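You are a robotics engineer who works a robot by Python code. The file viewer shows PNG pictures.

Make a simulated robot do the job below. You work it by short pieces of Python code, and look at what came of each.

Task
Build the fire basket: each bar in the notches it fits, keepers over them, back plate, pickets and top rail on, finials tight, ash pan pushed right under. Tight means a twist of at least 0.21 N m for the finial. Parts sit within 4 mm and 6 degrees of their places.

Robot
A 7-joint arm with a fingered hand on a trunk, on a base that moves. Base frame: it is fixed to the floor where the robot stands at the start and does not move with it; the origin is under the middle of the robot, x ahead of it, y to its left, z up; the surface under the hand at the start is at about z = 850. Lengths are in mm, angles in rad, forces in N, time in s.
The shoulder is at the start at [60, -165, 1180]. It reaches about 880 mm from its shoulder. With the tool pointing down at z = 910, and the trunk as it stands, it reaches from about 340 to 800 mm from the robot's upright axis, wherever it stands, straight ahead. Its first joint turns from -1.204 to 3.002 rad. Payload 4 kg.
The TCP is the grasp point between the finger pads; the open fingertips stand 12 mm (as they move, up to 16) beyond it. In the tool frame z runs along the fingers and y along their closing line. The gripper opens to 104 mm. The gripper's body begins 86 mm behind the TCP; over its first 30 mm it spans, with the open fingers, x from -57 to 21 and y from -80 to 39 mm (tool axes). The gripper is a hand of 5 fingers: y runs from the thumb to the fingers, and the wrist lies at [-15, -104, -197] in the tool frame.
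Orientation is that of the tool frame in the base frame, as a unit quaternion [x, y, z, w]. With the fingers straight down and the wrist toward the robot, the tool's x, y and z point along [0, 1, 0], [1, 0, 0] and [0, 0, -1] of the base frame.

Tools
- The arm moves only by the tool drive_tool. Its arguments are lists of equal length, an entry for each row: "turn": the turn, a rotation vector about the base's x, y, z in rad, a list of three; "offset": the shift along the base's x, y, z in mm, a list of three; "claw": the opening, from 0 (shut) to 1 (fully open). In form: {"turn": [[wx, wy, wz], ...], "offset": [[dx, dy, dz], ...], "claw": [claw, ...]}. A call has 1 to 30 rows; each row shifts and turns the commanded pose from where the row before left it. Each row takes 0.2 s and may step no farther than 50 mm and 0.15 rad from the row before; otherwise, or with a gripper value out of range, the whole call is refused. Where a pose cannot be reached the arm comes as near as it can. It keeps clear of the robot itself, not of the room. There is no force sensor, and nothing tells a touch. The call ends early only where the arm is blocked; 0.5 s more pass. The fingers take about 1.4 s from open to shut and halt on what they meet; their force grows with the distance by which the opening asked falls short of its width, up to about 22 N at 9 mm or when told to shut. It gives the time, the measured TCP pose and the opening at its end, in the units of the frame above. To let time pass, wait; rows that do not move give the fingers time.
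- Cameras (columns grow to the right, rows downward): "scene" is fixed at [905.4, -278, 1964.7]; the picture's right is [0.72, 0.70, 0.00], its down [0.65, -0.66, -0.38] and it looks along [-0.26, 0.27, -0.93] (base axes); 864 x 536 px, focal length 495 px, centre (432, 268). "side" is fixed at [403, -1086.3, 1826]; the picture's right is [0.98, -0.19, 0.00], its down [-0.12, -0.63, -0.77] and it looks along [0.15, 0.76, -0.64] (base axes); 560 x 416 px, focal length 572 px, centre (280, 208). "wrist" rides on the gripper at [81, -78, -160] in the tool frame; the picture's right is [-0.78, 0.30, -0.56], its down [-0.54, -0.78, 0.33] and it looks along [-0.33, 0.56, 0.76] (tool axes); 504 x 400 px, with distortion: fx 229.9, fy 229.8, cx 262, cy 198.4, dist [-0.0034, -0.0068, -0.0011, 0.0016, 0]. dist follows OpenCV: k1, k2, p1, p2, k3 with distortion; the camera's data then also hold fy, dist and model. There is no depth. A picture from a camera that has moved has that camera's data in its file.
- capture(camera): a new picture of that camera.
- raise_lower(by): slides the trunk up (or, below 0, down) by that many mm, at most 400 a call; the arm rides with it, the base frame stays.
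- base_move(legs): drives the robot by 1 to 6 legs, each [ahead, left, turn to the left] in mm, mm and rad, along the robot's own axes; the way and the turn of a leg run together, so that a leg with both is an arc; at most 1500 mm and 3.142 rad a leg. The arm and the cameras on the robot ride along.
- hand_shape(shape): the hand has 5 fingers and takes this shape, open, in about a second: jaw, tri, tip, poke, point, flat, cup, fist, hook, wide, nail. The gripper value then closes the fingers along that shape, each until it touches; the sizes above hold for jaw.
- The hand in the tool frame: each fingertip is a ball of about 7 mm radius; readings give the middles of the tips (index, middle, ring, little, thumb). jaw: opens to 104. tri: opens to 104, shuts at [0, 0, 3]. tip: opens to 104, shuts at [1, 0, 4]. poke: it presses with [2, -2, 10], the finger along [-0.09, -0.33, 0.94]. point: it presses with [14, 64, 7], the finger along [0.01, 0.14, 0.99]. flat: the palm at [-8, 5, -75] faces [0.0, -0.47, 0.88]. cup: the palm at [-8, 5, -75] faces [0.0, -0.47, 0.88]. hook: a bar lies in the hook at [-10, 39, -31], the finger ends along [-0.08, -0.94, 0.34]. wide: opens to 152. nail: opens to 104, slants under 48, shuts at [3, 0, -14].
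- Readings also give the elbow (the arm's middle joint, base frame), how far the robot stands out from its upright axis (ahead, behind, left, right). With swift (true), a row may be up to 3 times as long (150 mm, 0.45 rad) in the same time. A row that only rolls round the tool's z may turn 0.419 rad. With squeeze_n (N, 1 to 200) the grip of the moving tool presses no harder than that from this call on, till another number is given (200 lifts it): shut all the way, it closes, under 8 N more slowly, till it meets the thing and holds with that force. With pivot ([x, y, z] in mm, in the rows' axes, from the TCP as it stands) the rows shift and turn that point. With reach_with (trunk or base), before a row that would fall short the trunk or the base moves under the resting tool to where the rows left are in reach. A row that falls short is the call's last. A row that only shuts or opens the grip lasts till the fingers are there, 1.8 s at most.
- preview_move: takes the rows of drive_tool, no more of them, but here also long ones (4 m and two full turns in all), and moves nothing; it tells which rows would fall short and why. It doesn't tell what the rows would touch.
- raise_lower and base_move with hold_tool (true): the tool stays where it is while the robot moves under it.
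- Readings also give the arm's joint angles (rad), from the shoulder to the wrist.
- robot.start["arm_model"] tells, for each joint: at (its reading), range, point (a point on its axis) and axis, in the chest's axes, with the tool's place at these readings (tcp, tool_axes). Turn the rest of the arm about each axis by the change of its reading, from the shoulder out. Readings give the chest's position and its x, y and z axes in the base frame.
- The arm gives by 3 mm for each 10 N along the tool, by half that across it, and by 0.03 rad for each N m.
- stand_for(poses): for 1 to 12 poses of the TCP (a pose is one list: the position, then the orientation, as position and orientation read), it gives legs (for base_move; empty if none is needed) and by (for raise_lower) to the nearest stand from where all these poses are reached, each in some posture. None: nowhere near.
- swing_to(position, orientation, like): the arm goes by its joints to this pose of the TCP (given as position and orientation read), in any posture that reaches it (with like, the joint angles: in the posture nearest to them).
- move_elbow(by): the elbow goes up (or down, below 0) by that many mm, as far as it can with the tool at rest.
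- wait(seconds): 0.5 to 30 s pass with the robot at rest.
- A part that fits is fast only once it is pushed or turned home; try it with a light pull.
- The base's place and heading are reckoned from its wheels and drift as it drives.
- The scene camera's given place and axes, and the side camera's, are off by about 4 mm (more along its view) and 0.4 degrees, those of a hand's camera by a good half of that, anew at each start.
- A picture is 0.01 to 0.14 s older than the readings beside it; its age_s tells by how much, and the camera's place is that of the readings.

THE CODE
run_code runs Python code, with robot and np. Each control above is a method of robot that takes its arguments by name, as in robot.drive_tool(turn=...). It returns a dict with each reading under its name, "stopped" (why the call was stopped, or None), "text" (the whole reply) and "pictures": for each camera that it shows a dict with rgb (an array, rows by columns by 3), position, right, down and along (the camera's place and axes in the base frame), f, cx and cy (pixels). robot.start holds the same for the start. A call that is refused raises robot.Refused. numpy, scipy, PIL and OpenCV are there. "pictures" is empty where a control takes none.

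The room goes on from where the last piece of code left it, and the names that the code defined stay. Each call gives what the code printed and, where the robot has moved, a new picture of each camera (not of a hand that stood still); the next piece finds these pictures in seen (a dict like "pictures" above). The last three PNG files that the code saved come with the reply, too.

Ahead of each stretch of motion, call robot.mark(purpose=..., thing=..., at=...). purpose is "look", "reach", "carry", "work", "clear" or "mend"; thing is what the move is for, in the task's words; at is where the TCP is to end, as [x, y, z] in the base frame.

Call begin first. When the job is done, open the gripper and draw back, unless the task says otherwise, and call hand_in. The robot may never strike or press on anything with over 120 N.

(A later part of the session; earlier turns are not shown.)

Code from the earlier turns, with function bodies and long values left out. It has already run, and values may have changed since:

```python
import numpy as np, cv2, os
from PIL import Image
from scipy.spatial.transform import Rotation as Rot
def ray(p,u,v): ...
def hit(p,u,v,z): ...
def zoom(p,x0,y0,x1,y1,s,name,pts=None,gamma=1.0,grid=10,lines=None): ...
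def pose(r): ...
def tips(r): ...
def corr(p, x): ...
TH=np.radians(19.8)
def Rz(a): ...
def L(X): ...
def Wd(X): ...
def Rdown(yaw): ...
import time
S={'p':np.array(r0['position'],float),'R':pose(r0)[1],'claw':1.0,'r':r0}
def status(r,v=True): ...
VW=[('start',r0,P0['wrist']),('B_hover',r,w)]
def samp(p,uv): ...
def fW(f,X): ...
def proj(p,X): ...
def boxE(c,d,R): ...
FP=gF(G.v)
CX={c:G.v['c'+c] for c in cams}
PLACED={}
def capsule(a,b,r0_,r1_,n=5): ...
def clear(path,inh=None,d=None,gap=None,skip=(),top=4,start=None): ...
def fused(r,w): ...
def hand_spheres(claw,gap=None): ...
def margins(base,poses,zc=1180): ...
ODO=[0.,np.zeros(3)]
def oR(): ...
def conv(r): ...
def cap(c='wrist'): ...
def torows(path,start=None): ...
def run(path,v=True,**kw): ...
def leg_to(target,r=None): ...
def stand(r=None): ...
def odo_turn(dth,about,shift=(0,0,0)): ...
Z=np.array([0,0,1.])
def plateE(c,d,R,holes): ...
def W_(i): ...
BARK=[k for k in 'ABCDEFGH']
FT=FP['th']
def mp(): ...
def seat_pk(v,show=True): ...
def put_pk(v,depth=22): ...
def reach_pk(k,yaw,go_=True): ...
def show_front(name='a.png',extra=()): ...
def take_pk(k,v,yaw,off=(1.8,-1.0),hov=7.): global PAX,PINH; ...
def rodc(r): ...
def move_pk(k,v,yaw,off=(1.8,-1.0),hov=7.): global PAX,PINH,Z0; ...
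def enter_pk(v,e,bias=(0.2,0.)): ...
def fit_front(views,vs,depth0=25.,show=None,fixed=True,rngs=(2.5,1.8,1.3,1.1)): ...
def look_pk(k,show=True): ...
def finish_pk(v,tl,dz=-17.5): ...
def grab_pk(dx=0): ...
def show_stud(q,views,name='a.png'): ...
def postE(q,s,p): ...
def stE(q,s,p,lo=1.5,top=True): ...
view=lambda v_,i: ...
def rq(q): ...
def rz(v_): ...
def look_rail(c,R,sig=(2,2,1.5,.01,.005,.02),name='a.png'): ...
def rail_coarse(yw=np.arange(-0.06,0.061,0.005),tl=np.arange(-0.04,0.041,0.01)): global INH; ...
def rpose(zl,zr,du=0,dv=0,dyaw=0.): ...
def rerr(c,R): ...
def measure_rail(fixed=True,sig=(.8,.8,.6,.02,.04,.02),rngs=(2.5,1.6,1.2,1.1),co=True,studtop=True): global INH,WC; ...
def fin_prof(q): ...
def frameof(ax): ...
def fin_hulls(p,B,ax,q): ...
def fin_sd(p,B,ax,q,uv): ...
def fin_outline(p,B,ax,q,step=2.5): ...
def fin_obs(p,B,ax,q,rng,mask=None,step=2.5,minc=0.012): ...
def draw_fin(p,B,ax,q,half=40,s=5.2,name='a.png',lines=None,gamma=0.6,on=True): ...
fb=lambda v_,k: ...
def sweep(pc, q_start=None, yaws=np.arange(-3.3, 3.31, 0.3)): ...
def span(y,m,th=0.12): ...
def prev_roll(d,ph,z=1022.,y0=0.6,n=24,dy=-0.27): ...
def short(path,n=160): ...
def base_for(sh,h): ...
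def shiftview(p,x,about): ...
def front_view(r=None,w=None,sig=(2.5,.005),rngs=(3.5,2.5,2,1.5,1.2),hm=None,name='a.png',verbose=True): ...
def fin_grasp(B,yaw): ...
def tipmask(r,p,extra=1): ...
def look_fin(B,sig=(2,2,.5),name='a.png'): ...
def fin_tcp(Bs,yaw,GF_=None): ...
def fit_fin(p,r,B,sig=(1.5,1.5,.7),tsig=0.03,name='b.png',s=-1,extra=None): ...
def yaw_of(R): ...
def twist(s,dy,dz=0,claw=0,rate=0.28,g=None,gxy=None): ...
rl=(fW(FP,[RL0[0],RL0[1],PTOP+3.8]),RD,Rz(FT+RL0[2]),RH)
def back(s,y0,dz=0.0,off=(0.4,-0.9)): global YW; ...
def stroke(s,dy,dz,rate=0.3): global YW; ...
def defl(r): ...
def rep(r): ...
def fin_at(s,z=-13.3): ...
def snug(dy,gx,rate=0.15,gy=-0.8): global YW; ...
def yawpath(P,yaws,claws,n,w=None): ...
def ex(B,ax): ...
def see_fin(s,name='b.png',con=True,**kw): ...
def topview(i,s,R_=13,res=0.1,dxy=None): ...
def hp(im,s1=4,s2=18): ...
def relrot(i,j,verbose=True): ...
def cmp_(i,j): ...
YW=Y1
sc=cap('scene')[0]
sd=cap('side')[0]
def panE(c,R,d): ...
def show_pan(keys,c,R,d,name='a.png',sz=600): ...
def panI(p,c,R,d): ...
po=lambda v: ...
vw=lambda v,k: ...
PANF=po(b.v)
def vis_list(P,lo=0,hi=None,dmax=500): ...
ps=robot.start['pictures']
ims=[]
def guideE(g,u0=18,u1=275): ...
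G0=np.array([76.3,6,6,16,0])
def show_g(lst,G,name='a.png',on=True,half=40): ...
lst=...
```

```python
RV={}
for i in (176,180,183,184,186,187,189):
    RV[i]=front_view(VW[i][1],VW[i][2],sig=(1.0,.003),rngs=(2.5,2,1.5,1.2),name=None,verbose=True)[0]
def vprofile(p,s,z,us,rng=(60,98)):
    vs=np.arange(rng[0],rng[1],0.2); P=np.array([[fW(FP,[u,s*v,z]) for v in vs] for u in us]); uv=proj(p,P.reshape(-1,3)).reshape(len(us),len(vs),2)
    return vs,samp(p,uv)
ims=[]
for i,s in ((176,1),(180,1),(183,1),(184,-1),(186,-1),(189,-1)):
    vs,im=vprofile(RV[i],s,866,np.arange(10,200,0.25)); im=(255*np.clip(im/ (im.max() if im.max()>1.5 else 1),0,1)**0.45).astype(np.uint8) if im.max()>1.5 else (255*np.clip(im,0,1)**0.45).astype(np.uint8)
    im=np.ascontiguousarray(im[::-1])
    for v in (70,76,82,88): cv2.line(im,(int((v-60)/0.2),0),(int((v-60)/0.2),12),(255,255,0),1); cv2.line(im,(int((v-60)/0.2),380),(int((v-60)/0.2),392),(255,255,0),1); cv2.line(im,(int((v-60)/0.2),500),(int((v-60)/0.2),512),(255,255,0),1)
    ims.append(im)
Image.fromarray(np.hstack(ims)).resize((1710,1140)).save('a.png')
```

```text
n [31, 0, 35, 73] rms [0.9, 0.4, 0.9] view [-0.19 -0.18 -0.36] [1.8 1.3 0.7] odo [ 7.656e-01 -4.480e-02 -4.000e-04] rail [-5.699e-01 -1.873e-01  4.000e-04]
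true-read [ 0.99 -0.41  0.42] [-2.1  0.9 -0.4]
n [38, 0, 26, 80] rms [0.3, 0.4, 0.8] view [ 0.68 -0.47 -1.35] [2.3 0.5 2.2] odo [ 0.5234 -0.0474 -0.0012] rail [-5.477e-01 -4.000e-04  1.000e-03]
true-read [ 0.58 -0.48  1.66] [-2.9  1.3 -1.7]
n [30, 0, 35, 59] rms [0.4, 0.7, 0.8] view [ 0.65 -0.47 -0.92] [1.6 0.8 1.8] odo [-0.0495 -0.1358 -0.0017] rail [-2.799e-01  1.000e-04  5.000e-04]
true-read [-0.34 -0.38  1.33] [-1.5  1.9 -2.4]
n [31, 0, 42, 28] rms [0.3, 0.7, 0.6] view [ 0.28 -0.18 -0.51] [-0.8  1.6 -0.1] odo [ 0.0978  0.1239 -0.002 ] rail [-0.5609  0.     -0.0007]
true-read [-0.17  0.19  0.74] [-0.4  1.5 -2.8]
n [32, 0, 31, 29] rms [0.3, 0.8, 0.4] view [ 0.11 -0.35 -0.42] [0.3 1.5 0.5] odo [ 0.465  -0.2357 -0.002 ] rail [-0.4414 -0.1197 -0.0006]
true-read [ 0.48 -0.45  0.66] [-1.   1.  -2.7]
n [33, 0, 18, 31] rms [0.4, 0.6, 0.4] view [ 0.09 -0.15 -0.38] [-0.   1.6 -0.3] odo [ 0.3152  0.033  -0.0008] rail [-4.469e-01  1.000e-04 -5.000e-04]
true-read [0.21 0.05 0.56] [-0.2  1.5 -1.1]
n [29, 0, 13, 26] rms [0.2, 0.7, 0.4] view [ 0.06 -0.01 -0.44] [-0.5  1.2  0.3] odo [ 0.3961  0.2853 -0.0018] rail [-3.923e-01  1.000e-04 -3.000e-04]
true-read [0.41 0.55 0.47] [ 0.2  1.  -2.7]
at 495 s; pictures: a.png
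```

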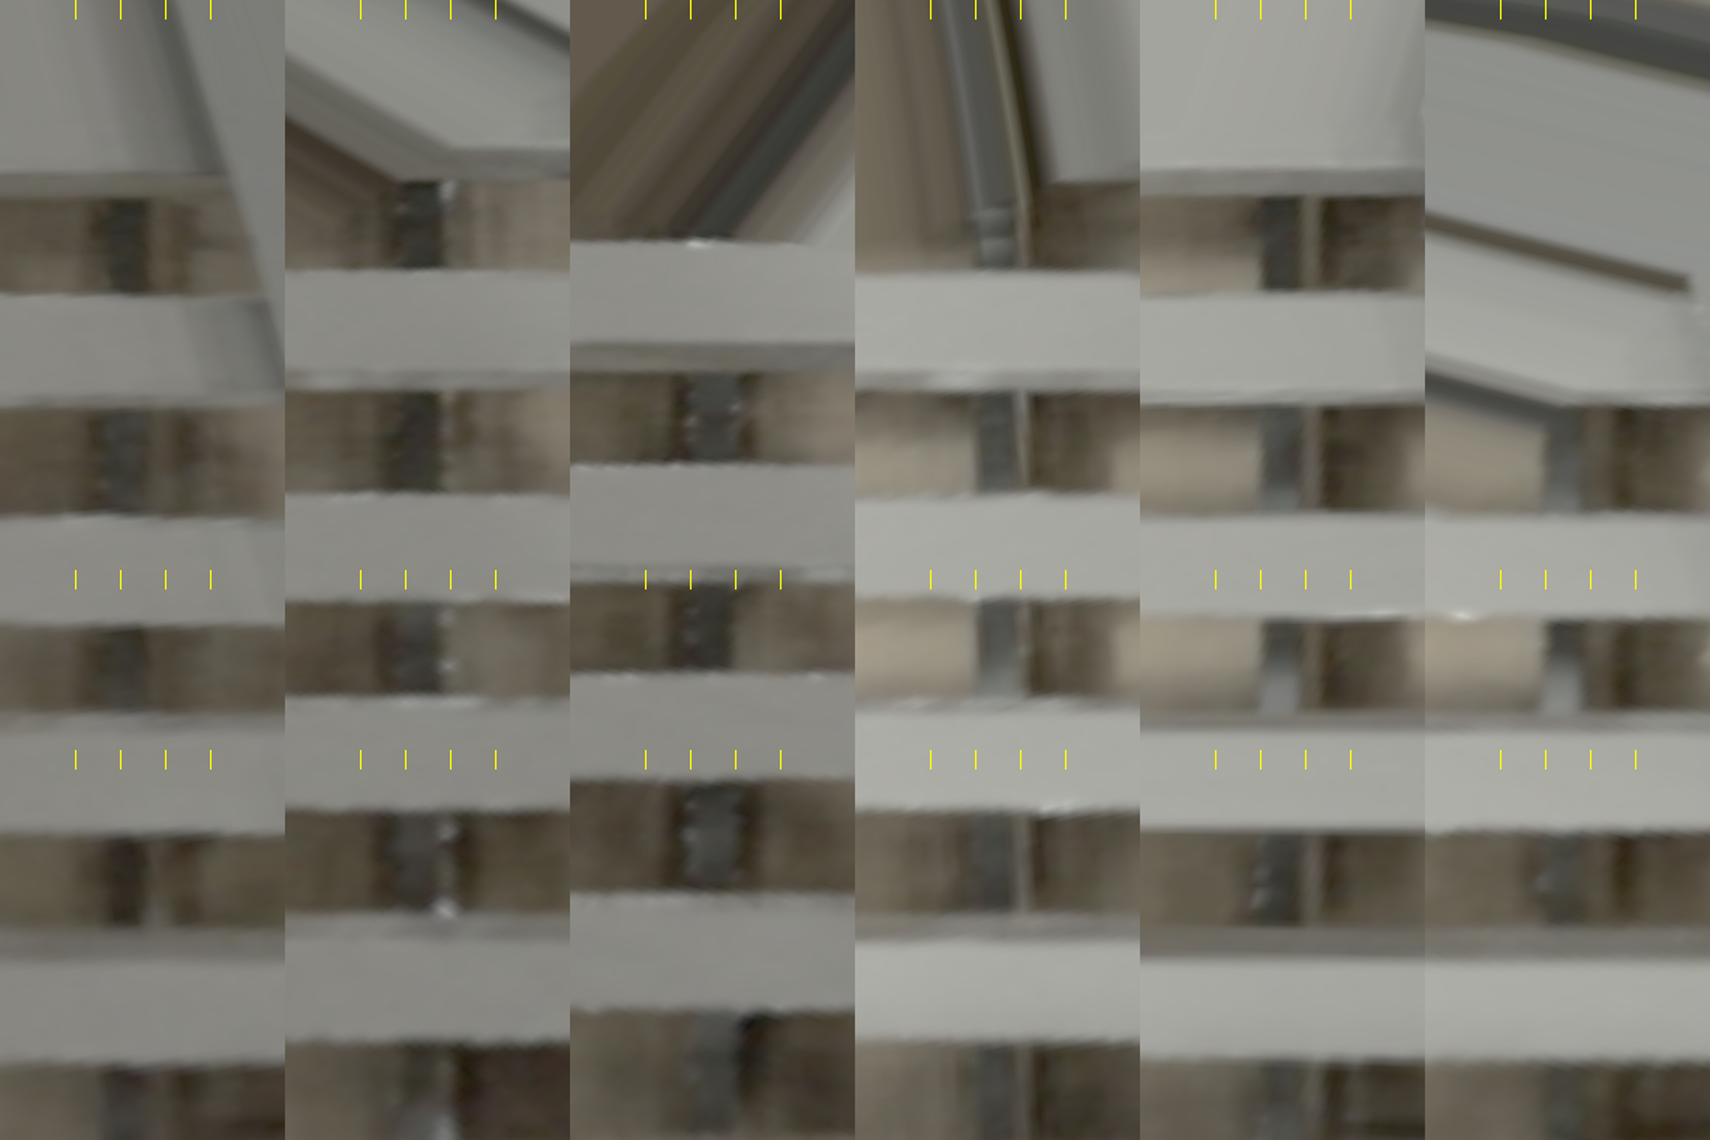

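```python
for i in (141,146,152,165):
    RV[i]=front_view(VW[i][1],VW[i][2],sig=(0.5,.002),rngs=(1.8,1.5,1.5,1.2),name=None,verbose=False)[0]
ls=[[fW(FP,[-26,-200,850.3]),fW(FP,[-26,200,850.3])],[fW(FP,[-16,-170,899]),fW(FP,[-16,170,899])],[fW(FP,[-16,-170,920.8]),fW(FP,[-16,170,920.8])]]
ims=[]
for i,P in ((146,[-20,-80,880]),(152,[-20,-80,880]),(165,[-20,100,880])):
    for on in (1,0):
        u,v=proj(RV[i],fW(FP,P))[0]; zoom(RV[i],u-50,v-50,u+50,v+50,6.001,'a.png',gamma=0.5,grid=20,lines=ls if on else None); ims.append(np.array(Image.open('a.png'))[:600,:600])
Image.fromarray(np.vstack([np.hstack(ims[0::2]),np.hstack(ims[1::2])])).save('a.png')
p=corr(sd,CX['side']); zoom(p,140,120,320,280,7,'b.png',gamma=0.5,grid=20,lines=ls)
```

```text
at 495 s; pictures: a.png, b.png
```

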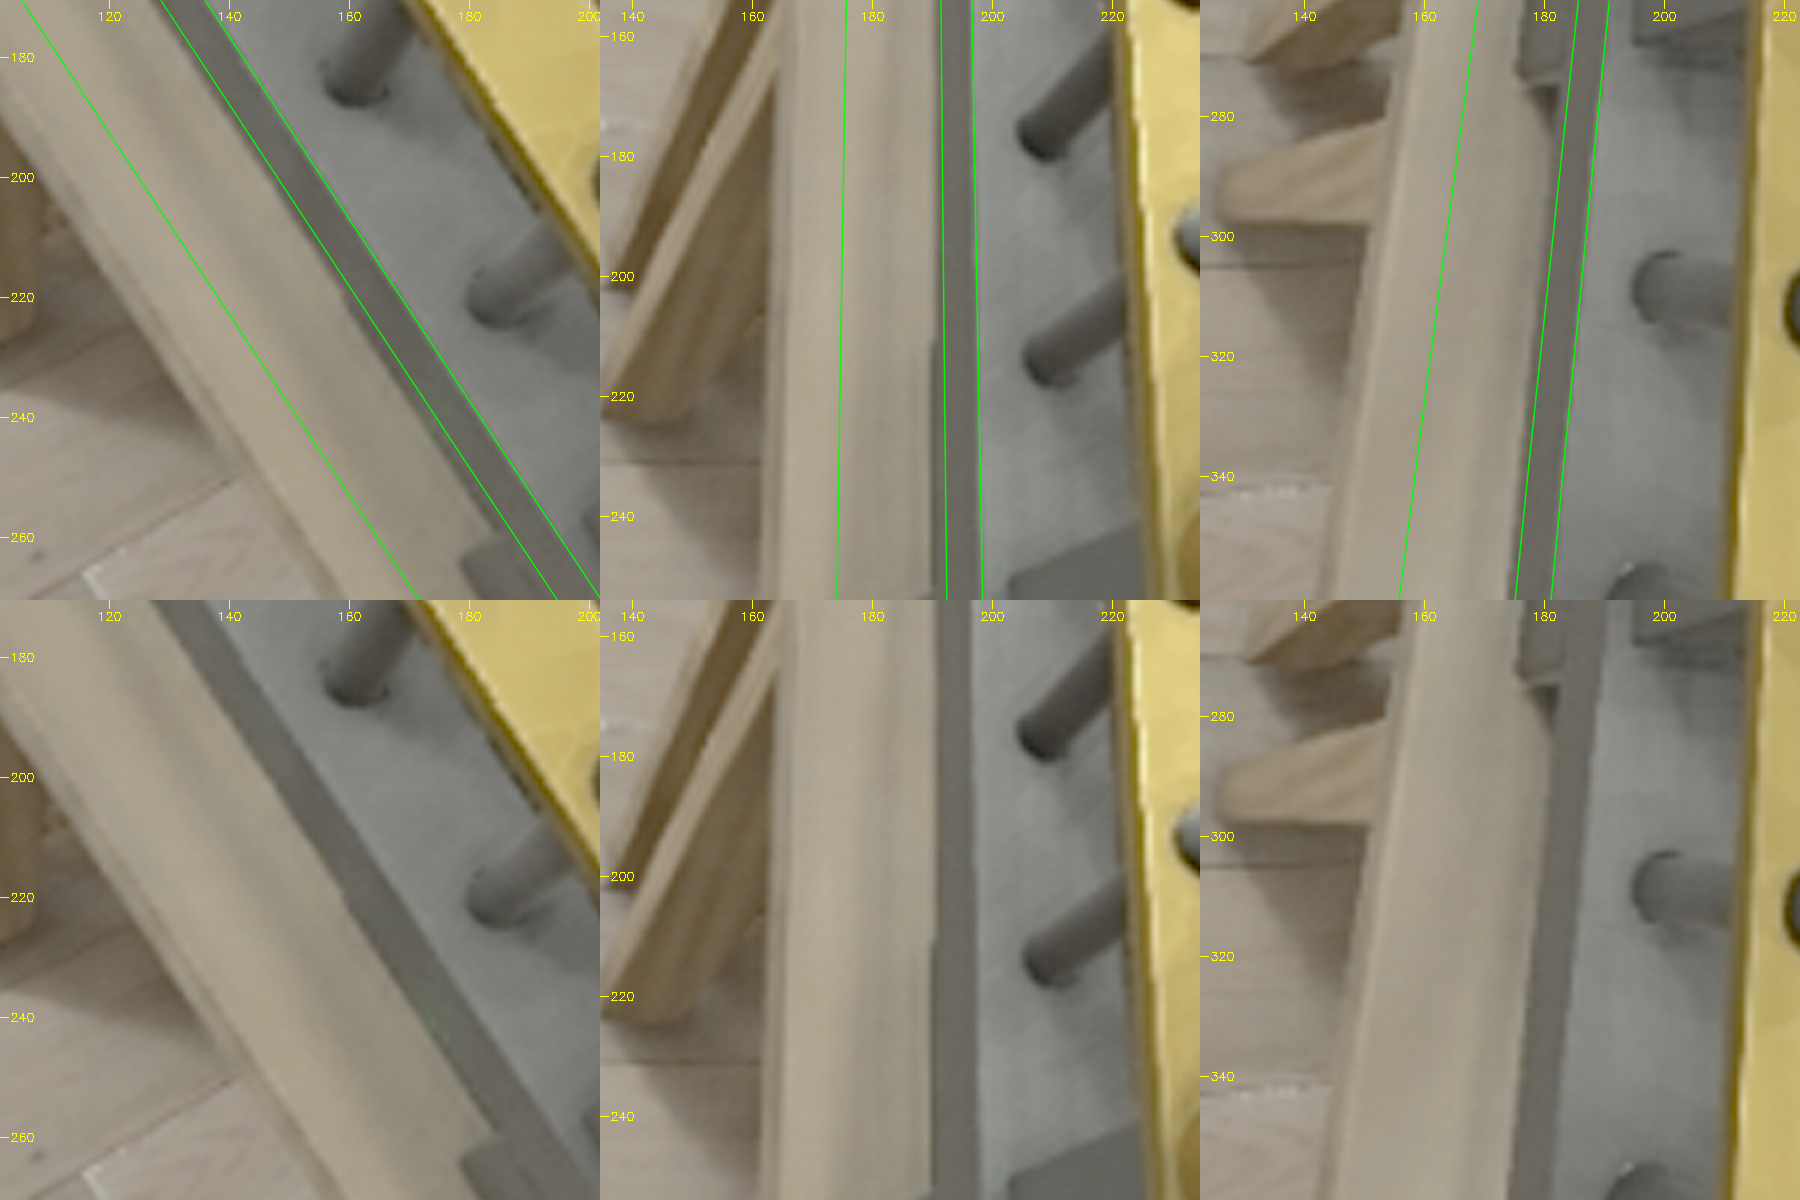

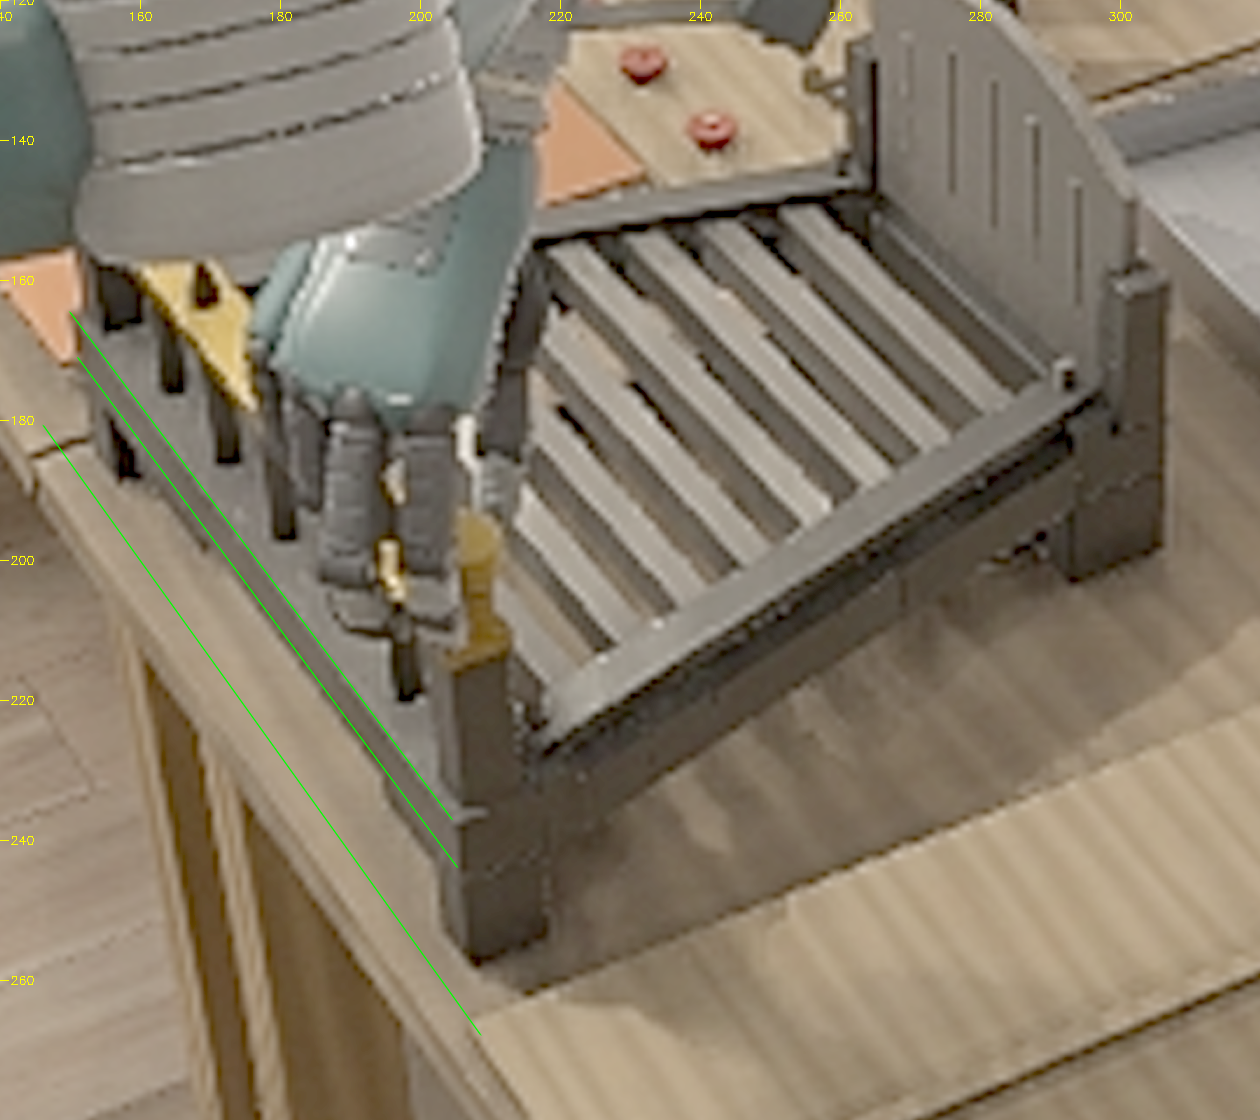

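```python
def toF(X): return Rz(FT).T@(np.array(X)-fW(FP,[0,0,0]))
def tri_(obs):
    A=np.zeros((3,3)); b=np.zeros(3)
    for p,u,v in obs:
        o,d=ray(p,u,v); M=np.eye(3)-np.outer(d,d); A+=M; b+=M@o
    return np.linalg.solve(A,b)
psd=corr(sd,CX['side'])
for z in (850.3,858,867):
    print(z,[toF(hit(p,u,v,z)).round(1) for p,u,v in ((RV[146],158.5,219),(RV[152],189.6,211),(psd,194.8,232.5))])
# table edge profiles
import matplotlib; matplotlib.use('Agg'); import matplotlib.pyplot as plt
fig,ax_=plt.subplots(1,2,figsize=(14,6))
for k,p in list(RV.items())+[('sd',psd),('sc',corr(sc,CX['scene']))]:
    if k in (176,180,183,184,186,187,189): continue
    for a_,vs in zip(ax_,((-100,-40),(40,100))):
        us=np.arange(-60,-5,0.25); P=np.array([[fW(FP,[u,v,850.3]) for u in us] for v in np.linspace(*vs,15)]); uv=proj(p,P.reshape(-1,3)).reshape(15,len(us),2)
        if uv.min()<2 or uv[...,1].max()>p['rgb'].shape[0]-2: continue
        a_.plot(us,samp(p,uv).mean((0,2)),label='%s %s'%(k,toF(p['position']).round()))
for a_ in ax_: a_.legend(); a_.grid()
fig.savefig('a.png'); plt.close(fig)
```

```text
850.3 [array([ -2.9, -78.5, 850.3]), array([ -3.9, -80.1, 850.3]), array([ -1.1, -69.8, 850.3])]
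858 [array([ -5.3, -79.5, 858. ]), array([ -6.2, -82.6, 858. ]), array([ -4.1, -77.9, 858. ])]
867 [array([ -8.1, -80.7, 867. ]), array([ -9. , -85.5, 867. ]), array([ -7.6, -87.4, 867. ])]
Traceback (most recent call last):
  File "code288", line 11, in <module>
    import matplotlib; matplotlib.use('Agg'); import matplotlib.pyplot as plt
    ^^^^^^^^^^^^^^^^^
ModuleNotFoundError: No module named 'matplotlib'
at 495 s; pictures: none, as the robot has not moved
```

```python
rows_=[]
for k,p in [(k,RV[k]) for k in (141,146,152,165)]+[('sd',psd),('sc',corr(sc,CX['scene']))]+[(i,W_(i)) for i in (35,32,127)]:
    for vs in ((-100,-40),(40,100)):
        us=np.arange(-70,-15,0.25); P=np.array([[fW(FP,[u,v,850.3]) for u in us] for v in np.linspace(*vs,15)]); uv=proj(p,P.reshape(-1,3)).reshape(15,len(us),2)
        if uv.min()<2 or uv[...,1].max()>p['rgb'].shape[0]-2: continue
        im=samp(p,uv).mean(0); g_=im.mean(1); d=g_[4:]-g_[:-4]; pk=[(float(us[j+2]),round(float(d[j]),3)) for j in range(1,len(d)-1) if abs(d[j])>abs(d[j-1]) and abs(d[j])>=abs(d[j+1]) and abs(d[j])>0.007]
        print(k,vs,toF(p['position']).round(),pk); rows_.append(np.repeat((255*(im/im.max())**0.8).astype(np.uint8)[None],14,0))
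im=cv2.resize(np.vstack(rows_),None,fx=5,fy=3)
for u in range(-70,-15,5): cv2.putText(im,str(u),(int((u+70)*20),14),0,0.45,(255,255,0),1); cv2.line(im,(int((u+70)*20),16),(int((u+70)*20),30),(255,255,0),1)
Image.fromarray(im).save('a.png')
```

```text
141 (-100, -40) [-103. -116. 1196.] [(-68.75, -0.012), (-42.0, 0.042), (-37.75, 0.036), (-20.75, -0.01)]
141 (40, 100) [-103. -116. 1196.] [(-54.0, -0.012), (-52.5, -0.016), (-51.25, -0.013), (-49.75, -0.012), (-48.0, -0.014), (-46.75, -0.013), (-45.25, -0.011), (-42.0, 0.045), (-38.5, 0.04), (-36.0, -0.01)]
146 (-100, -40) [-108. -124. 1190.] [(-42.25, 0.06), (-37.75, 0.033), (-21.0, -0.008), (-19.5, -0.009)]
146 (40, 100) [-108. -124. 1190.] [(-57.25, -0.007), (-55.75, -0.009), (-53.75, -0.011), (-52.75, -0.011), (-47.5, -0.011), (-46.75, -0.012), (-42.5, 0.046), (-38.5, 0.039), (-35.75, -0.011)]
152 (-100, -40) [-108. -189. 1187.] [(-55.75, -0.007), (-54.75, -0.007), (-42.75, 0.059), (-38.25, 0.048), (-22.0, -0.011)]
152 (40, 100) [-108. -189. 1187.] [(-47.0, -0.012), (-45.5, -0.013), (-45.0, -0.014), (-43.5, -0.007), (-38.75, 0.027)]
165 (40, 100) [-103.  116. 1205.] [(-38.75, 0.038), (-36.25, -0.009)]
sd (-100, -40) [ -383. -1096.  1825.] [(-68.75, 0.011), (-67.25, 0.011), (-54.5, -0.008), (-52.5, -0.009), (-50.75, -0.009), (-46.0, 0.036), (-38.0, 0.028), (-24.25, -0.008), (-23.0, -0.008), (-21.25, -0.008)]
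sd (40, 100) [ -383. -1096.  1825.] [(-39.25, 0.025)]
sc (-100, -40) [ 377. -514. 1971.] [(-68.0, 0.026), (-57.5, 0.022), (-55.5, 0.014), (-50.25, 0.014), (-47.0, -0.031), (-45.25, -0.018), (-40.75, -0.057), (-35.0, 0.02), (-32.75, 0.013), (-30.75, 0.009), (-27.25, -0.016), (-19.25, 0.008)]
sc (40, 100) [ 377. -514. 1971.] [(-66.5, 0.01), (-66.0, 0.01), (-51.75, -0.021), (-50.0, -0.016), (-47.75, -0.008), (-29.75, 0.015), (-27.5, 0.015), (-26.25, 0.01)]
35 (40, 100) [ -29.   83. 1089.] [(-37.0, 0.02), (-35.25, -0.014)]
127 (-100, -40) [ -13.    8. 1146.] [(-66.75, 0.021), (-61.5, -0.019), (-48.0, 0.008), (-44.75, -0.007), (-41.0, -0.013), (-37.75, 0.077), (-24.5, -0.008), (-22.25, -0.01), (-17.75, -0.04)]
at 495 s; pictures: a.png
```

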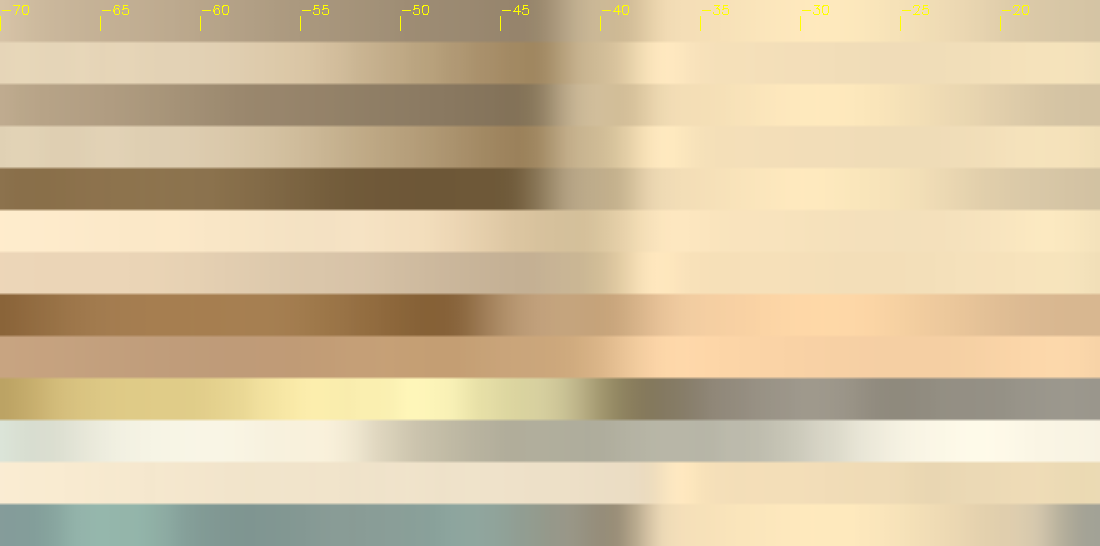

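```python
def Ry(a): return Rot.from_rotvec([0,a,0]).as_matrix()
AL=np.radians(30); PYAW=PANF[1]; yawP=np.arctan2(PYAW[1,0],PYAW[0,0])-np.pi/2; yawI=FT-np.pi/2
RP_=Rdown(yawP)@Ry(AL); RI_=Rdown(yawI)@Ry(AL); TIP=np.array([-5.5,0,-13.])
gp=PANF[0]+PYAW@[-13,0,20]; pP=gp-RP_@TIP
def pI(u,z=870.3): return fW(FP,[u,0,z])-RI_@TIP
mid=lambda t:((pP*(1-t)+pI(-180)*t)*[1,1,0]+Z*(pP[2]+205),Rdown(yawP*(1-t)+yawI*t)@Ry(AL))
PO=[('pick',pP,RP_),('up',*mid(0)),('mid',*mid(0.5)),('up2',*mid(1)),('ins0',pI(-200),RI_),('ins1',pI(-20),RI_)]
import time as _t; t0=_t.time(); res=[]
for a_ in (40,90):
    for b_ in (-400,-330,-270,130,200):
        for h in ((0.2,0.5,0.8,1.1) if b_<0 else (-0.6,-0.3,0,0.3)):
            for zc in (1120,1200):
                m=margins((a_,b_,h+TH),PO,zc); res.append((m.min(),a_,b_,h,zc,m.round(2)))
res.sort(key=lambda x:-x[0]); print(_t.time()-t0)
for x in res[:16]: print(x)
print([x for x in res if x[2]>0][:4])
```

```text
2.691544771194458
(np.float64(0.21073012266393265), 90, -330, 1.1, 1200, array([0.56, 0.82, 0.21, 0.3 , 0.27, 0.34]))
(np.float64(0.20481133389422101), 40, -330, 1.1, 1200, array([0.43, 0.68, 0.2 , 0.36, 0.36, 0.32]))
(np.float64(0.19381620030900074), 40, -400, 1.1, 1120, array([0.34, 0.31, 0.24, 0.19, 0.27, 0.27]))
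(np.float64(0.19229108680929294), 40, -270, 0.8, 1120, array([0.52, 0.49, 0.31, 0.25, 0.19, 0.34]))
(np.float64(0.19221728449667413), 90, -400, 1.1, 1200, array([0.59, 0.83, 0.26, 0.2 , 0.19, 0.32]))
(np.float64(0.1892356651180176), 90, -330, 1.1, 1120, array([0.69, 0.88, 0.19, 0.25, 0.28, 0.33]))
(np.float64(0.18863820049169644), 40, -270, 0.8, 1200, array([0.34, 0.58, 0.32, 0.25, 0.19, 0.33]))
(np.float64(0.174057141598142), 40, -330, 1.1, 1120, array([0.61, 0.59, 0.17, 0.29, 0.36, 0.29]))
(np.float64(0.16267340148070616), 40, -400, 1.1, 1200, array([0.16, 0.4 , 0.27, 0.26, 0.27, 0.3 ]))
(np.float64(0.1442631769520748), 90, -400, 1.1, 1120, array([0.72, 0.75, 0.24, 0.14, 0.2 , 0.3 ]))
(np.float64(0.12674610808248254), 40, -270, 1.1, 1200, array([0.61, 0.86, 0.13, 0.38, 0.41, 0.31]))
(np.float64(0.1248601119597505), 40, -330, 0.8, 1120, array([0.3 , 0.27, 0.35, 0.16, 0.12, 0.32]))
(np.float64(0.1228613378159007), 90, -270, 1.1, 1120, array([0.7 , 0.85, 0.12, 0.32, 0.32, 0.35]))
(np.float64(0.12083701786382095), 40, -330, 0.8, 1200, array([0.12, 0.36, 0.35, 0.17, 0.12, 0.32]))
(np.float64(0.09690211180778663), 90, -270, 0.8, 1200, array([0.62, 0.88, 0.26, 0.16, 0.1 , 0.35]))
(np.float64(0.0921257674840783), 40, -270, 1.1, 1120, array([0.79, 0.77, 0.09, 0.32, 0.41, 0.3 ]))
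[(np.float64(-2.0), 40, 130, -0.6, 1120, array([-2.  , -2.  ,  0.56, -2.  , -2.  ,  0.15])), (np.float64(-2.0), 40, 130, -0.6, 1200, array([-2.  , -2.  ,  0.51, -2.  , -2.  ,  0.27])), (np.float64(-2.0), 40, 130, -0.3, 1120, array([-2.  , -2.  ,  0.38, -2.  , -2.  , -2.  ])), (np.float64(-2.0), 40, 130, -0.3, 1200, array([-2.  , -2.  ,  0.32, -2.  , -2.  ,  0.14]))]
at 495 s; pictures: none, as the robot has not moved
```

```python
res=[]
for a_ in (20,50,80):
    for b_ in (-360,-330,-300,-270):
        for h in (0.85,0.95,1.05,1.15):
            for zc in (1200,1262):
                m=margins((a_,b_,h+TH),PO,zc); res.append((round(m.min(),2),a_,b_,h,zc,m.round(2)))
res.sort(key=lambda x:-x[0])
for x in res[:8]: print(x)
print()
for x in [x for x in res if x[4]==1262][:10]: print(x)
print(stand(),S['r']['chest position'],S['r']['stands out'])
```

```text
(np.float64(0.26), 50, -360, 1.05, 1200, array([0.37, 0.62, 0.26, 0.28, 0.27, 0.32]))
(np.float64(0.25), 50, -330, 1.05, 1262, array([0.27, 0.73, 0.25, 0.33, 0.3 , 0.33]))
(np.float64(0.25), 50, -300, 0.95, 1200, array([0.49, 0.74, 0.26, 0.3 , 0.25, 0.33]))
(np.float64(0.25), 50, -300, 0.95, 1262, array([0.28, 0.74, 0.27, 0.3 , 0.25, 0.33]))
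(np.float64(0.24), 20, -270, 0.95, 1200, array([0.31, 0.55, 0.24, 0.38, 0.33, 0.31]))
(np.float64(0.24), 50, -270, 0.95, 1200, array([0.58, 0.84, 0.24, 0.34, 0.28, 0.33]))
(np.float64(0.24), 50, -270, 0.95, 1262, array([0.37, 0.84, 0.24, 0.33, 0.28, 0.33]))
(np.float64(0.24), 80, -330, 1.05, 1200, array([0.62, 0.85, 0.24, 0.28, 0.25, 0.33]))

(np.float64(0.25), 50, -330, 1.05, 1262, array([0.27, 0.73, 0.25, 0.33, 0.3 , 0.33]))
(np.float64(0.25), 50, -300, 0.95, 1262, array([0.28, 0.74, 0.27, 0.3 , 0.25, 0.33]))
(np.float64(0.24), 50, -270, 0.95, 1262, array([0.37, 0.84, 0.24, 0.33, 0.28, 0.33]))
(np.float64(0.24), 80, -330, 1.05, 1262, array([0.52, 0.8 , 0.25, 0.29, 0.24, 0.34]))
(np.float64(0.23), 50, -360, 1.15, 1262, array([0.24, 0.7 , 0.23, 0.37, 0.34, 0.34]))
(np.float64(0.23), 50, -300, 1.05, 1262, array([0.37, 0.84, 0.23, 0.37, 0.33, 0.33]))
(np.float64(0.23), 80, -360, 1.15, 1262, array([0.5 , 0.79, 0.23, 0.33, 0.29, 0.34]))
(np.float64(0.22), 80, -300, 1.05, 1262, array([0.49, 0.8 , 0.22, 0.32, 0.27, 0.34]))
(np.float64(0.21), 50, -270, 0.85, 1262, array([0.27, 0.74, 0.29, 0.26, 0.21, 0.32]))
(np.float64(0.21), 80, -360, 1.05, 1262, array([0.41, 0.8 , 0.27, 0.25, 0.21, 0.34]))
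(np.float64(-111.56922691259126), np.float64(-63.2189887436393), np.float64(0.5593865107372374)) [-75.7, -92.5, 1262.5] [591.0, 240.0, 240.0, 477.0]
at 495 s; pictures: none, as the robot has not moved
```

```python
ST=(60,-320,1.02+TH); print(margins(ST,PO,1262).round(2)); leg=leg_to(ST); print(leg)
a=S['p'].copy(); up=[(a+Z*9,S['R'],0.46),(a+Z*28,Rz(0.03)@S['R'],0.5),(a+Z*52,Rz(0.12)@S['R'],0.6),(a+Z*66,Rz(0.2)@S['R'],0.7),(a+Z*70,Rz(0.23)@S['R'],0.75)]
a0,b0,h0=stand(); o0=Wd([a0,b0,0]); sweep=[]
for t in np.linspace(0,1,12)[1:]:
    th=leg[2]*t; V=np.array([[np.sin(th),np.cos(th)-1],[1-np.cos(th),np.sin(th)]])/leg[2]; o=o0+Rz(h0)@np.r_[V@leg[:2],0]
    sweep.append((o+Rz(th)@(up[-1][0]-o0),Rz(th)@up[-1][1],0.75)); print(L(o)[:2].round(),L(sweep[-1][0]).round(),L(o+Rz(th)@(np.array(S['r']['elbow'])-o0)).round())
clear(sweep,start=dict(p=up[-1][0],R=up[-1][1],claw=.75)); clear(up)
```

```text
[0.36 0.83 0.26 0.31 0.27 0.34]
[-8.844687838613483, -317.22561009971463, 0.8061886811576399]
[-105.  -91.] [ 398. -212. 1093.] [ 301. -383. 1338.]
[ -97. -119.] [ 414. -203. 1093.] [ 329. -380. 1338.]
[ -86. -146.] [ 429. -192. 1093.] [ 358. -375. 1338.]
[ -74. -172.] [ 443. -180. 1093.] [ 386. -368. 1338.]
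[ -60. -197.] [ 457. -167. 1093.] [ 413. -359. 1338.]
[ -44. -221.] [ 469. -153. 1093.] [ 440. -348. 1338.]
[ -26. -244.] [ 481. -139. 1093.] [ 465. -335. 1338.]
[  -7. -265.] [ 491. -123. 1093.] [ 490. -320. 1338.]
[  14. -285.] [ 500. -107. 1093.] [ 514. -303. 1338.]
[  36. -303.] [ 508.  -90. 1093.] [ 536. -285. 1338.]
[  60. -320.] [ 515.  -73. 1093.] [ 557. -265. 1338.]
clear: hand-pfinR 49.2@2, hand-ppkt@-104 75.5@0, hand-studR 78.6@2, hand-prail 89.3@2 of 11
clear: hand-pfinR 3.9@0, hand-studR 23.4@0, hand-prail 26.1@0, hand-postR 32.6@0 of 5
at 495 s; pictures: none, as the robot has not moved
```

```python
r=run(up); YW+=0.23
robot.mark(purpose='reach',thing='ash pan',at=[float(x) for x in oR().T@(pP-ODO[1])])
r=conv(robot.base_move(legs=[leg_to(ST)])); S['p'],S['R']=pose(r); status(r); print(stand(),r['stopped'])
r=conv(robot.hand_shape(shape='wide')); S['claw']=1.0; status(r); print(r['fingertips'],r['finger_gap'])
time.sleep(0.5); w=fused(r,cap()[0]); VW.append(('wide',r,w)); p=corr(w,CX['wrist'])
ls=list(plateE(*rl)[:12])+[e for k in BARK for e in boxE(*PLACED[k])]
zoom(p,0,0,504,400,2.6,'a.png',gamma=0.6,grid=20,pts=tips(r),lines=[x for x in ls if min((x-p['position'])@p['along'])>30])
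```

```text
t=495.9 pos [ 432.9  -78.8 1091.4] err [-0.8 -0.5 -1.2] rot err [ 2.  -0.3 -9.4] gap 74.8 q [ 2.05  0.79 -2.14  1.78 -1.21  1.94  0.12] 
t=498.6 pos [ 509.7   97.  1092.3] err [0. 0. 0.] rot err [0. 0. 0.] gap 75.4 q [ 2.05  0.79 -2.14  1.78 -1.2   1.94  0.13] 
(np.float64(59.3486458268532), np.float64(-319.1450928796243), np.float64(1.3533865107372374)) None
t=499.6 pos [ 510.7   98.5 1091.1] err [ 1.   1.5 -1.2] rot err [1.4 2.4 0. ] gap 150.8 q [ 2.05  0.79 -2.14  1.78 -1.21  1.94  0.13] 
[[6.4, 81.3, -14.6], [-10.7, 82.0, -12.0], [-28.1, 74.1, -11.8], [-45.7, 70.6, -30.7], [-0.5, -82.5, -13.9]] 150.8
at 500 s; pictures: scene, wrist, side, a.png
```

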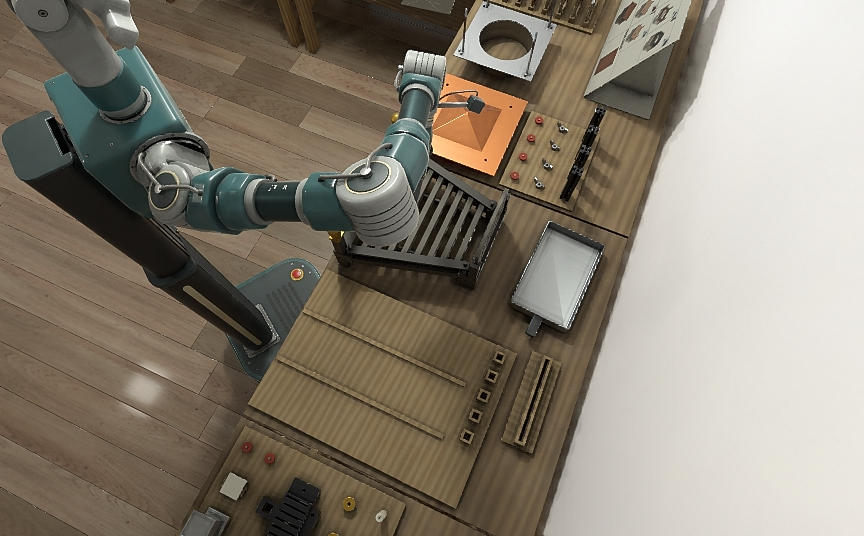

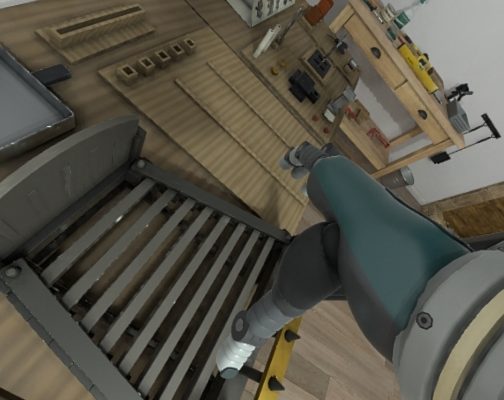

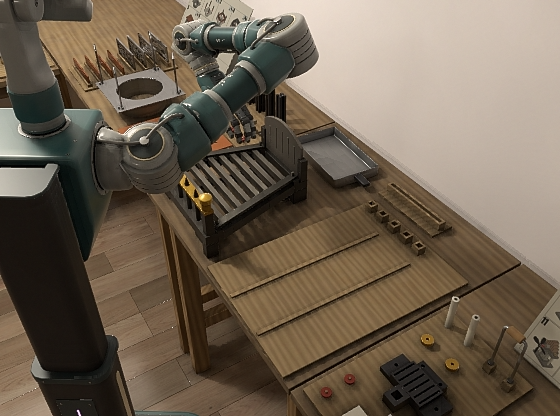

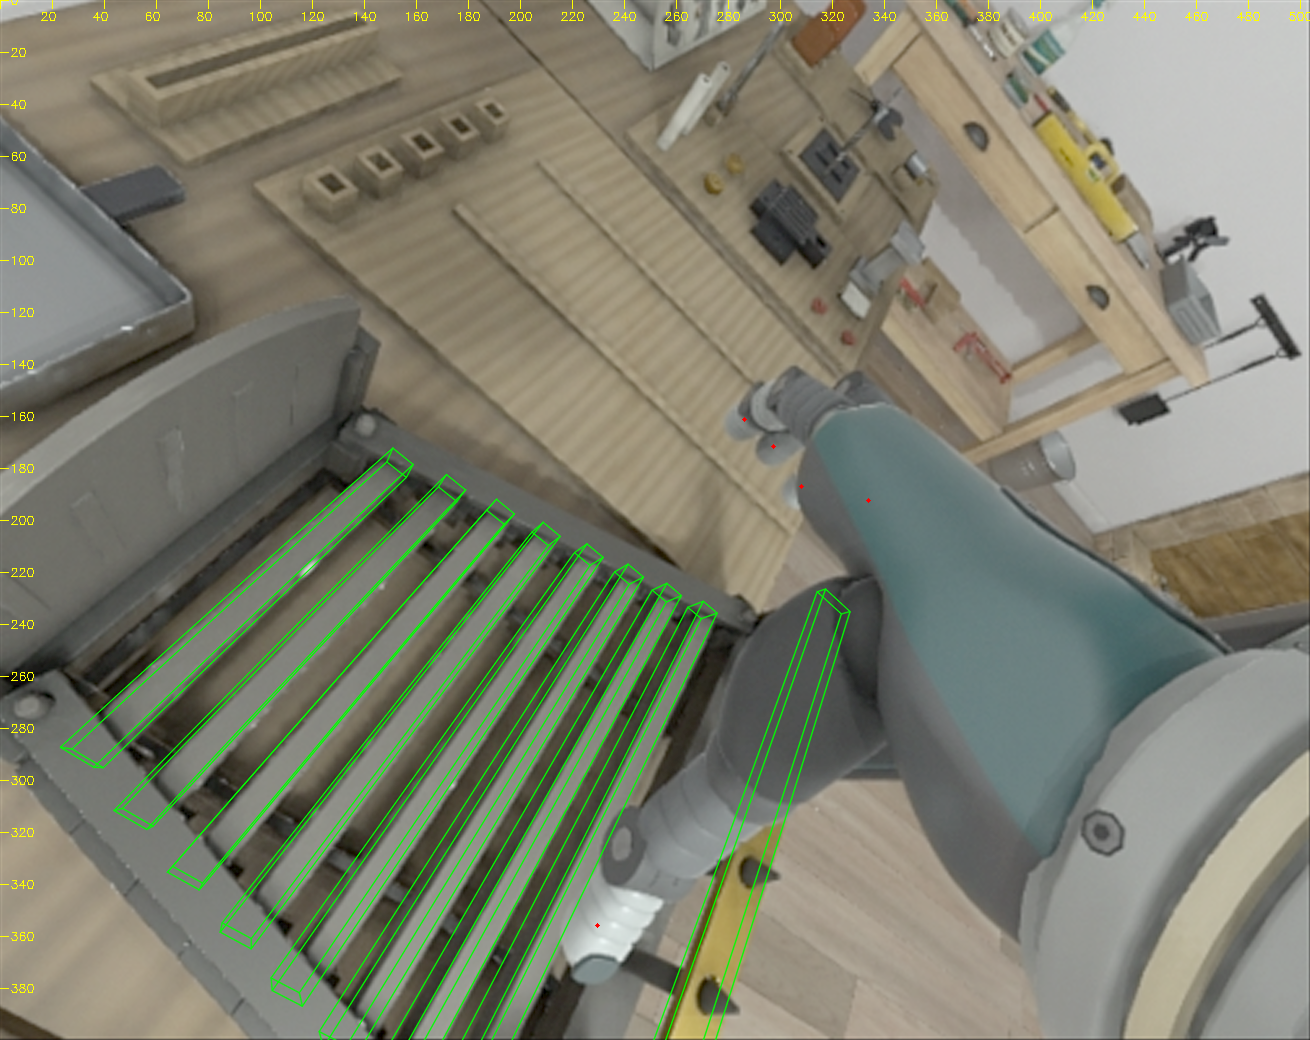

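```python
def widemask(r,p,extra=2):
    m=np.zeros(p['rgb'].shape[:2],np.uint8)
    cv2.fillPoly(m,[np.array([[305,165],[335,148],[504,228],[504,400],[395,400],[392,360],[362,325],[345,298],[339,285],[308,308],[285,308],[270,285],[275,248],[295,226],[313,218],[303,190]])],1)
    t=proj(p,tips(r))
    for i,b_,wd in ((0,[t[0]+[12,-12],(322,160)],26),(1,[t[1]+[12,-12],(332,160)],24),(2,[(325,175)],20),(4,[(t[4]+[288,285])/2+[-6,-4],(288,285)],40)):
        cv2.polylines(m,[np.array([t[i]]+b_).astype(np.int32)],False,1,wd)
    return cv2.dilate(m,np.ones((2*extra+1,)*2,np.uint8))>0
iW=len(VW)-1; hm=widemask(VW[iW][1],corr(w,CX['wrist']))
p,p0,p1,dth=front_view(VW[iW][1],w,sig=(3,.006),hm=hm)
im=np.array(Image.open('a.png')); zoom(p,0,0,504,400,2.6,'a.png',gamma=0.6,grid=20,pts=tips(r),lines=[x for x in ls+list(panE(*PANF)) if min((x-p['position'])@p['along'])>30])
im=np.array(Image.open('a.png')); mm=cv2.resize(hm.astype(np.uint8),im.shape[1::-1]); im[mm>0]=(im[mm>0]*[1,0.8,0.8]).astype(np.uint8); Image.fromarray(im).save('a.png')
```

```text
n [21, 0, 64, 21] rms [1.0, 0.4, 0.6] view [ 0.08 -0.12 -0.28] [-0.3  0.8 -0.3] odo [ 1.1842  1.5035 -0.0021] rail [-3.543e-01 -2.000e-04  3.000e-04]
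true-read [1.12 1.51 0.38] [-0.5  0.7 -2.3]
at 500 s; pictures: a.png
```

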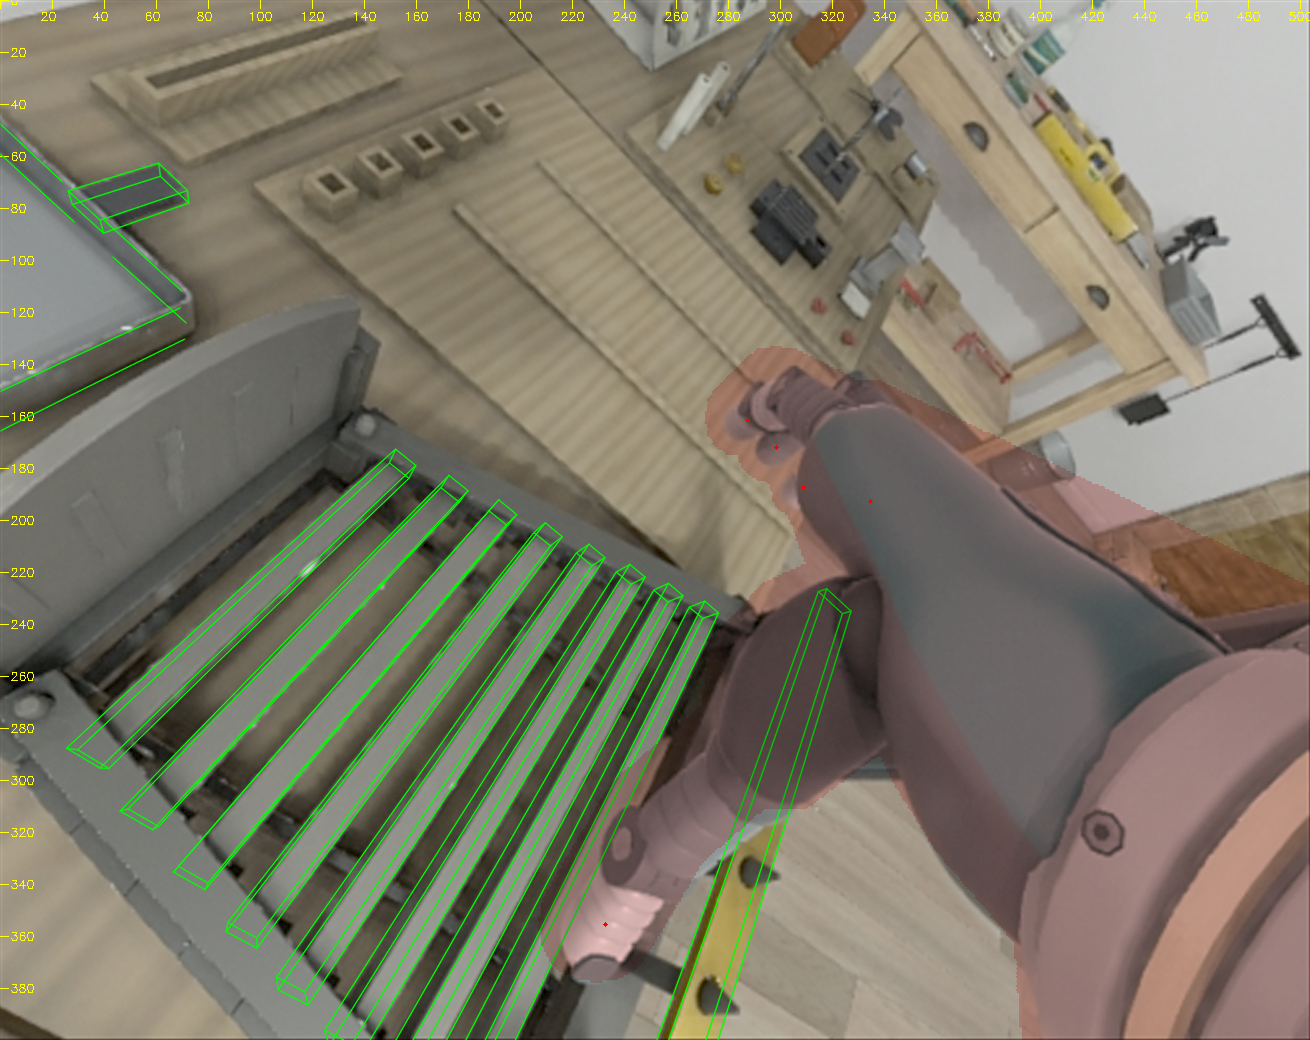

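```python
odo_turn(0,p0,(1.1,1.5,0))
hand_spheres_tri=hand_spheres
def hand_spheres(claw,gap=None):
    y=(claw*152 if gap is None else gap)/2+7; z=np.interp(y,[7,59,70,82],[4,3,-3,-14]); H=[]
    for x,dy,dz,bul in ((6,0,0,0),(-11,0,1,6),(-28,min(0,74-y),-3,3),(-44,min(-2,70.6-y),-21,0)):
        sl=np.interp(y,[11,60,82],[9.5,1,-4])+bul; dip=(x,y+dy+sl,z+dz-16); pip=(x,(y+dy)*0.62+26+bul,z+dz-36 if x>-40 else -55)
        H+=capsule((x,y+dy,z+dz),dip,7,7.5,4)+capsule(dip,pip,7.5,8,4)+capsule(pip,(x,28,-82),8,10,5)
    sl=np.interp(y,[11,60,82],[11,1,-8])
    H+=capsule((0,-y,z-1),(0,-y-sl,z-20),7.3,8,4)+capsule((0,-y-sl,z-20),(0,-y*0.45-32,-52),8,13,5)+capsule((0,-y*0.45-32,-52),(-2,-48,-95),13,22,4)
    for x in (-42,-17,8): H+=capsule((x,22,-90),(x,-60,-125),16,18,5)
    H+=capsule((-15,-60,-135),(-15,-104,-197),42,48,4)+[(81,-78,-166,28),(50,-85,-175,18)]
    return np.array(H,float)
ph=PANF[0]+PYAW@[-11,0,0]; ph[2]=925
a=S['p'].copy(); Ra=S['R']; rv=Rot.from_matrix(RP_@Ra.T).as_rotvec(); print(np.linalg.norm(rv),yaw_of(Ra))
tr=yawpath([a,a+(ph-a)*[0.5,0.5,0]+Z*40,ph+Z*260,ph],(0,0),(1,0.76),16)
w_=np.ones(16); w_[0]=0.6; w_[-1]=0.15; w_[-2]=0.4; w_[-3]=0.8; ts=np.cumsum(w_)/w_.sum()
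tr=[(x[0],Rot.from_rotvec(rv*t).as_matrix()@Ra,x[2]) for x,t in zip(tr,ts)]
st_=np.array([(np.linalg.norm(x[0]-y[0]),Rot.from_matrix(x[1]@y[1].T).magnitude()) for x,y in zip(tr,[(a,S['R'],0)]+tr)]); print(st_.max(0)); print(np.round([L(x[0]) for x in tr]))
clear(tr,top=6)
pG=ph.copy(); pG[2]=873
fut=[(pG,RP_,0.6),(pG+Z*205,RP_,0.8)]+[((pG*(1-t)+pI(-180)*t)*[1,1,0]+Z*1078,Rdown(yawP*(1-t)+yawI*t)@Ry(AL),0.8) for t in np.linspace(0,1,7)[1:]]+[(pI(-180),RI_,0.8),(pI(-20),RI_,0.8)]
x=robot.preview_move(**torows(tr+fut)); print(x['text'])
```

```text
1.4290063466604472 -1.0548131628147717
[33.25216074  0.10243773]
[[ 533.  -79. 1097.]
 [ 566.  -76. 1104.]
 [ 598.  -74. 1111.]
 [ 631.  -71. 1118.]
 [ 663.  -69. 1123.]
 [ 696.  -66. 1125.]
 [ 729.  -64. 1125.]
 [ 762.  -61. 1119.]
 [ 793.  -59. 1106.]
 [ 818.  -57. 1085.]
 [ 837.  -55. 1058.]
 [ 849.  -54. 1027.]
 [ 857.  -54.  995.]
 [ 861.  -54.  962.]
 [ 862.  -54.  937.]
 [ 862.  -54.  925.]]
clear: hand-pan 26.7@15, hand-wall 32.6@15, hand-pplate 34.2@15, hand-table 56.7@15, hand-bpostR 71.6@15, hand-bbeam 98.0@15 of 16
every row is in reach
fingertips at the last pose, as now bent (base frame): [[393.0, -3.0, 876.0], [381.0, -9.0, 866.0], [365.0, -7.0, 858.0], [340.0, -13.0, 865.0], [330.0, 149.0, 874.0]]
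at 500 s; pictures: scene, wrist, side
```

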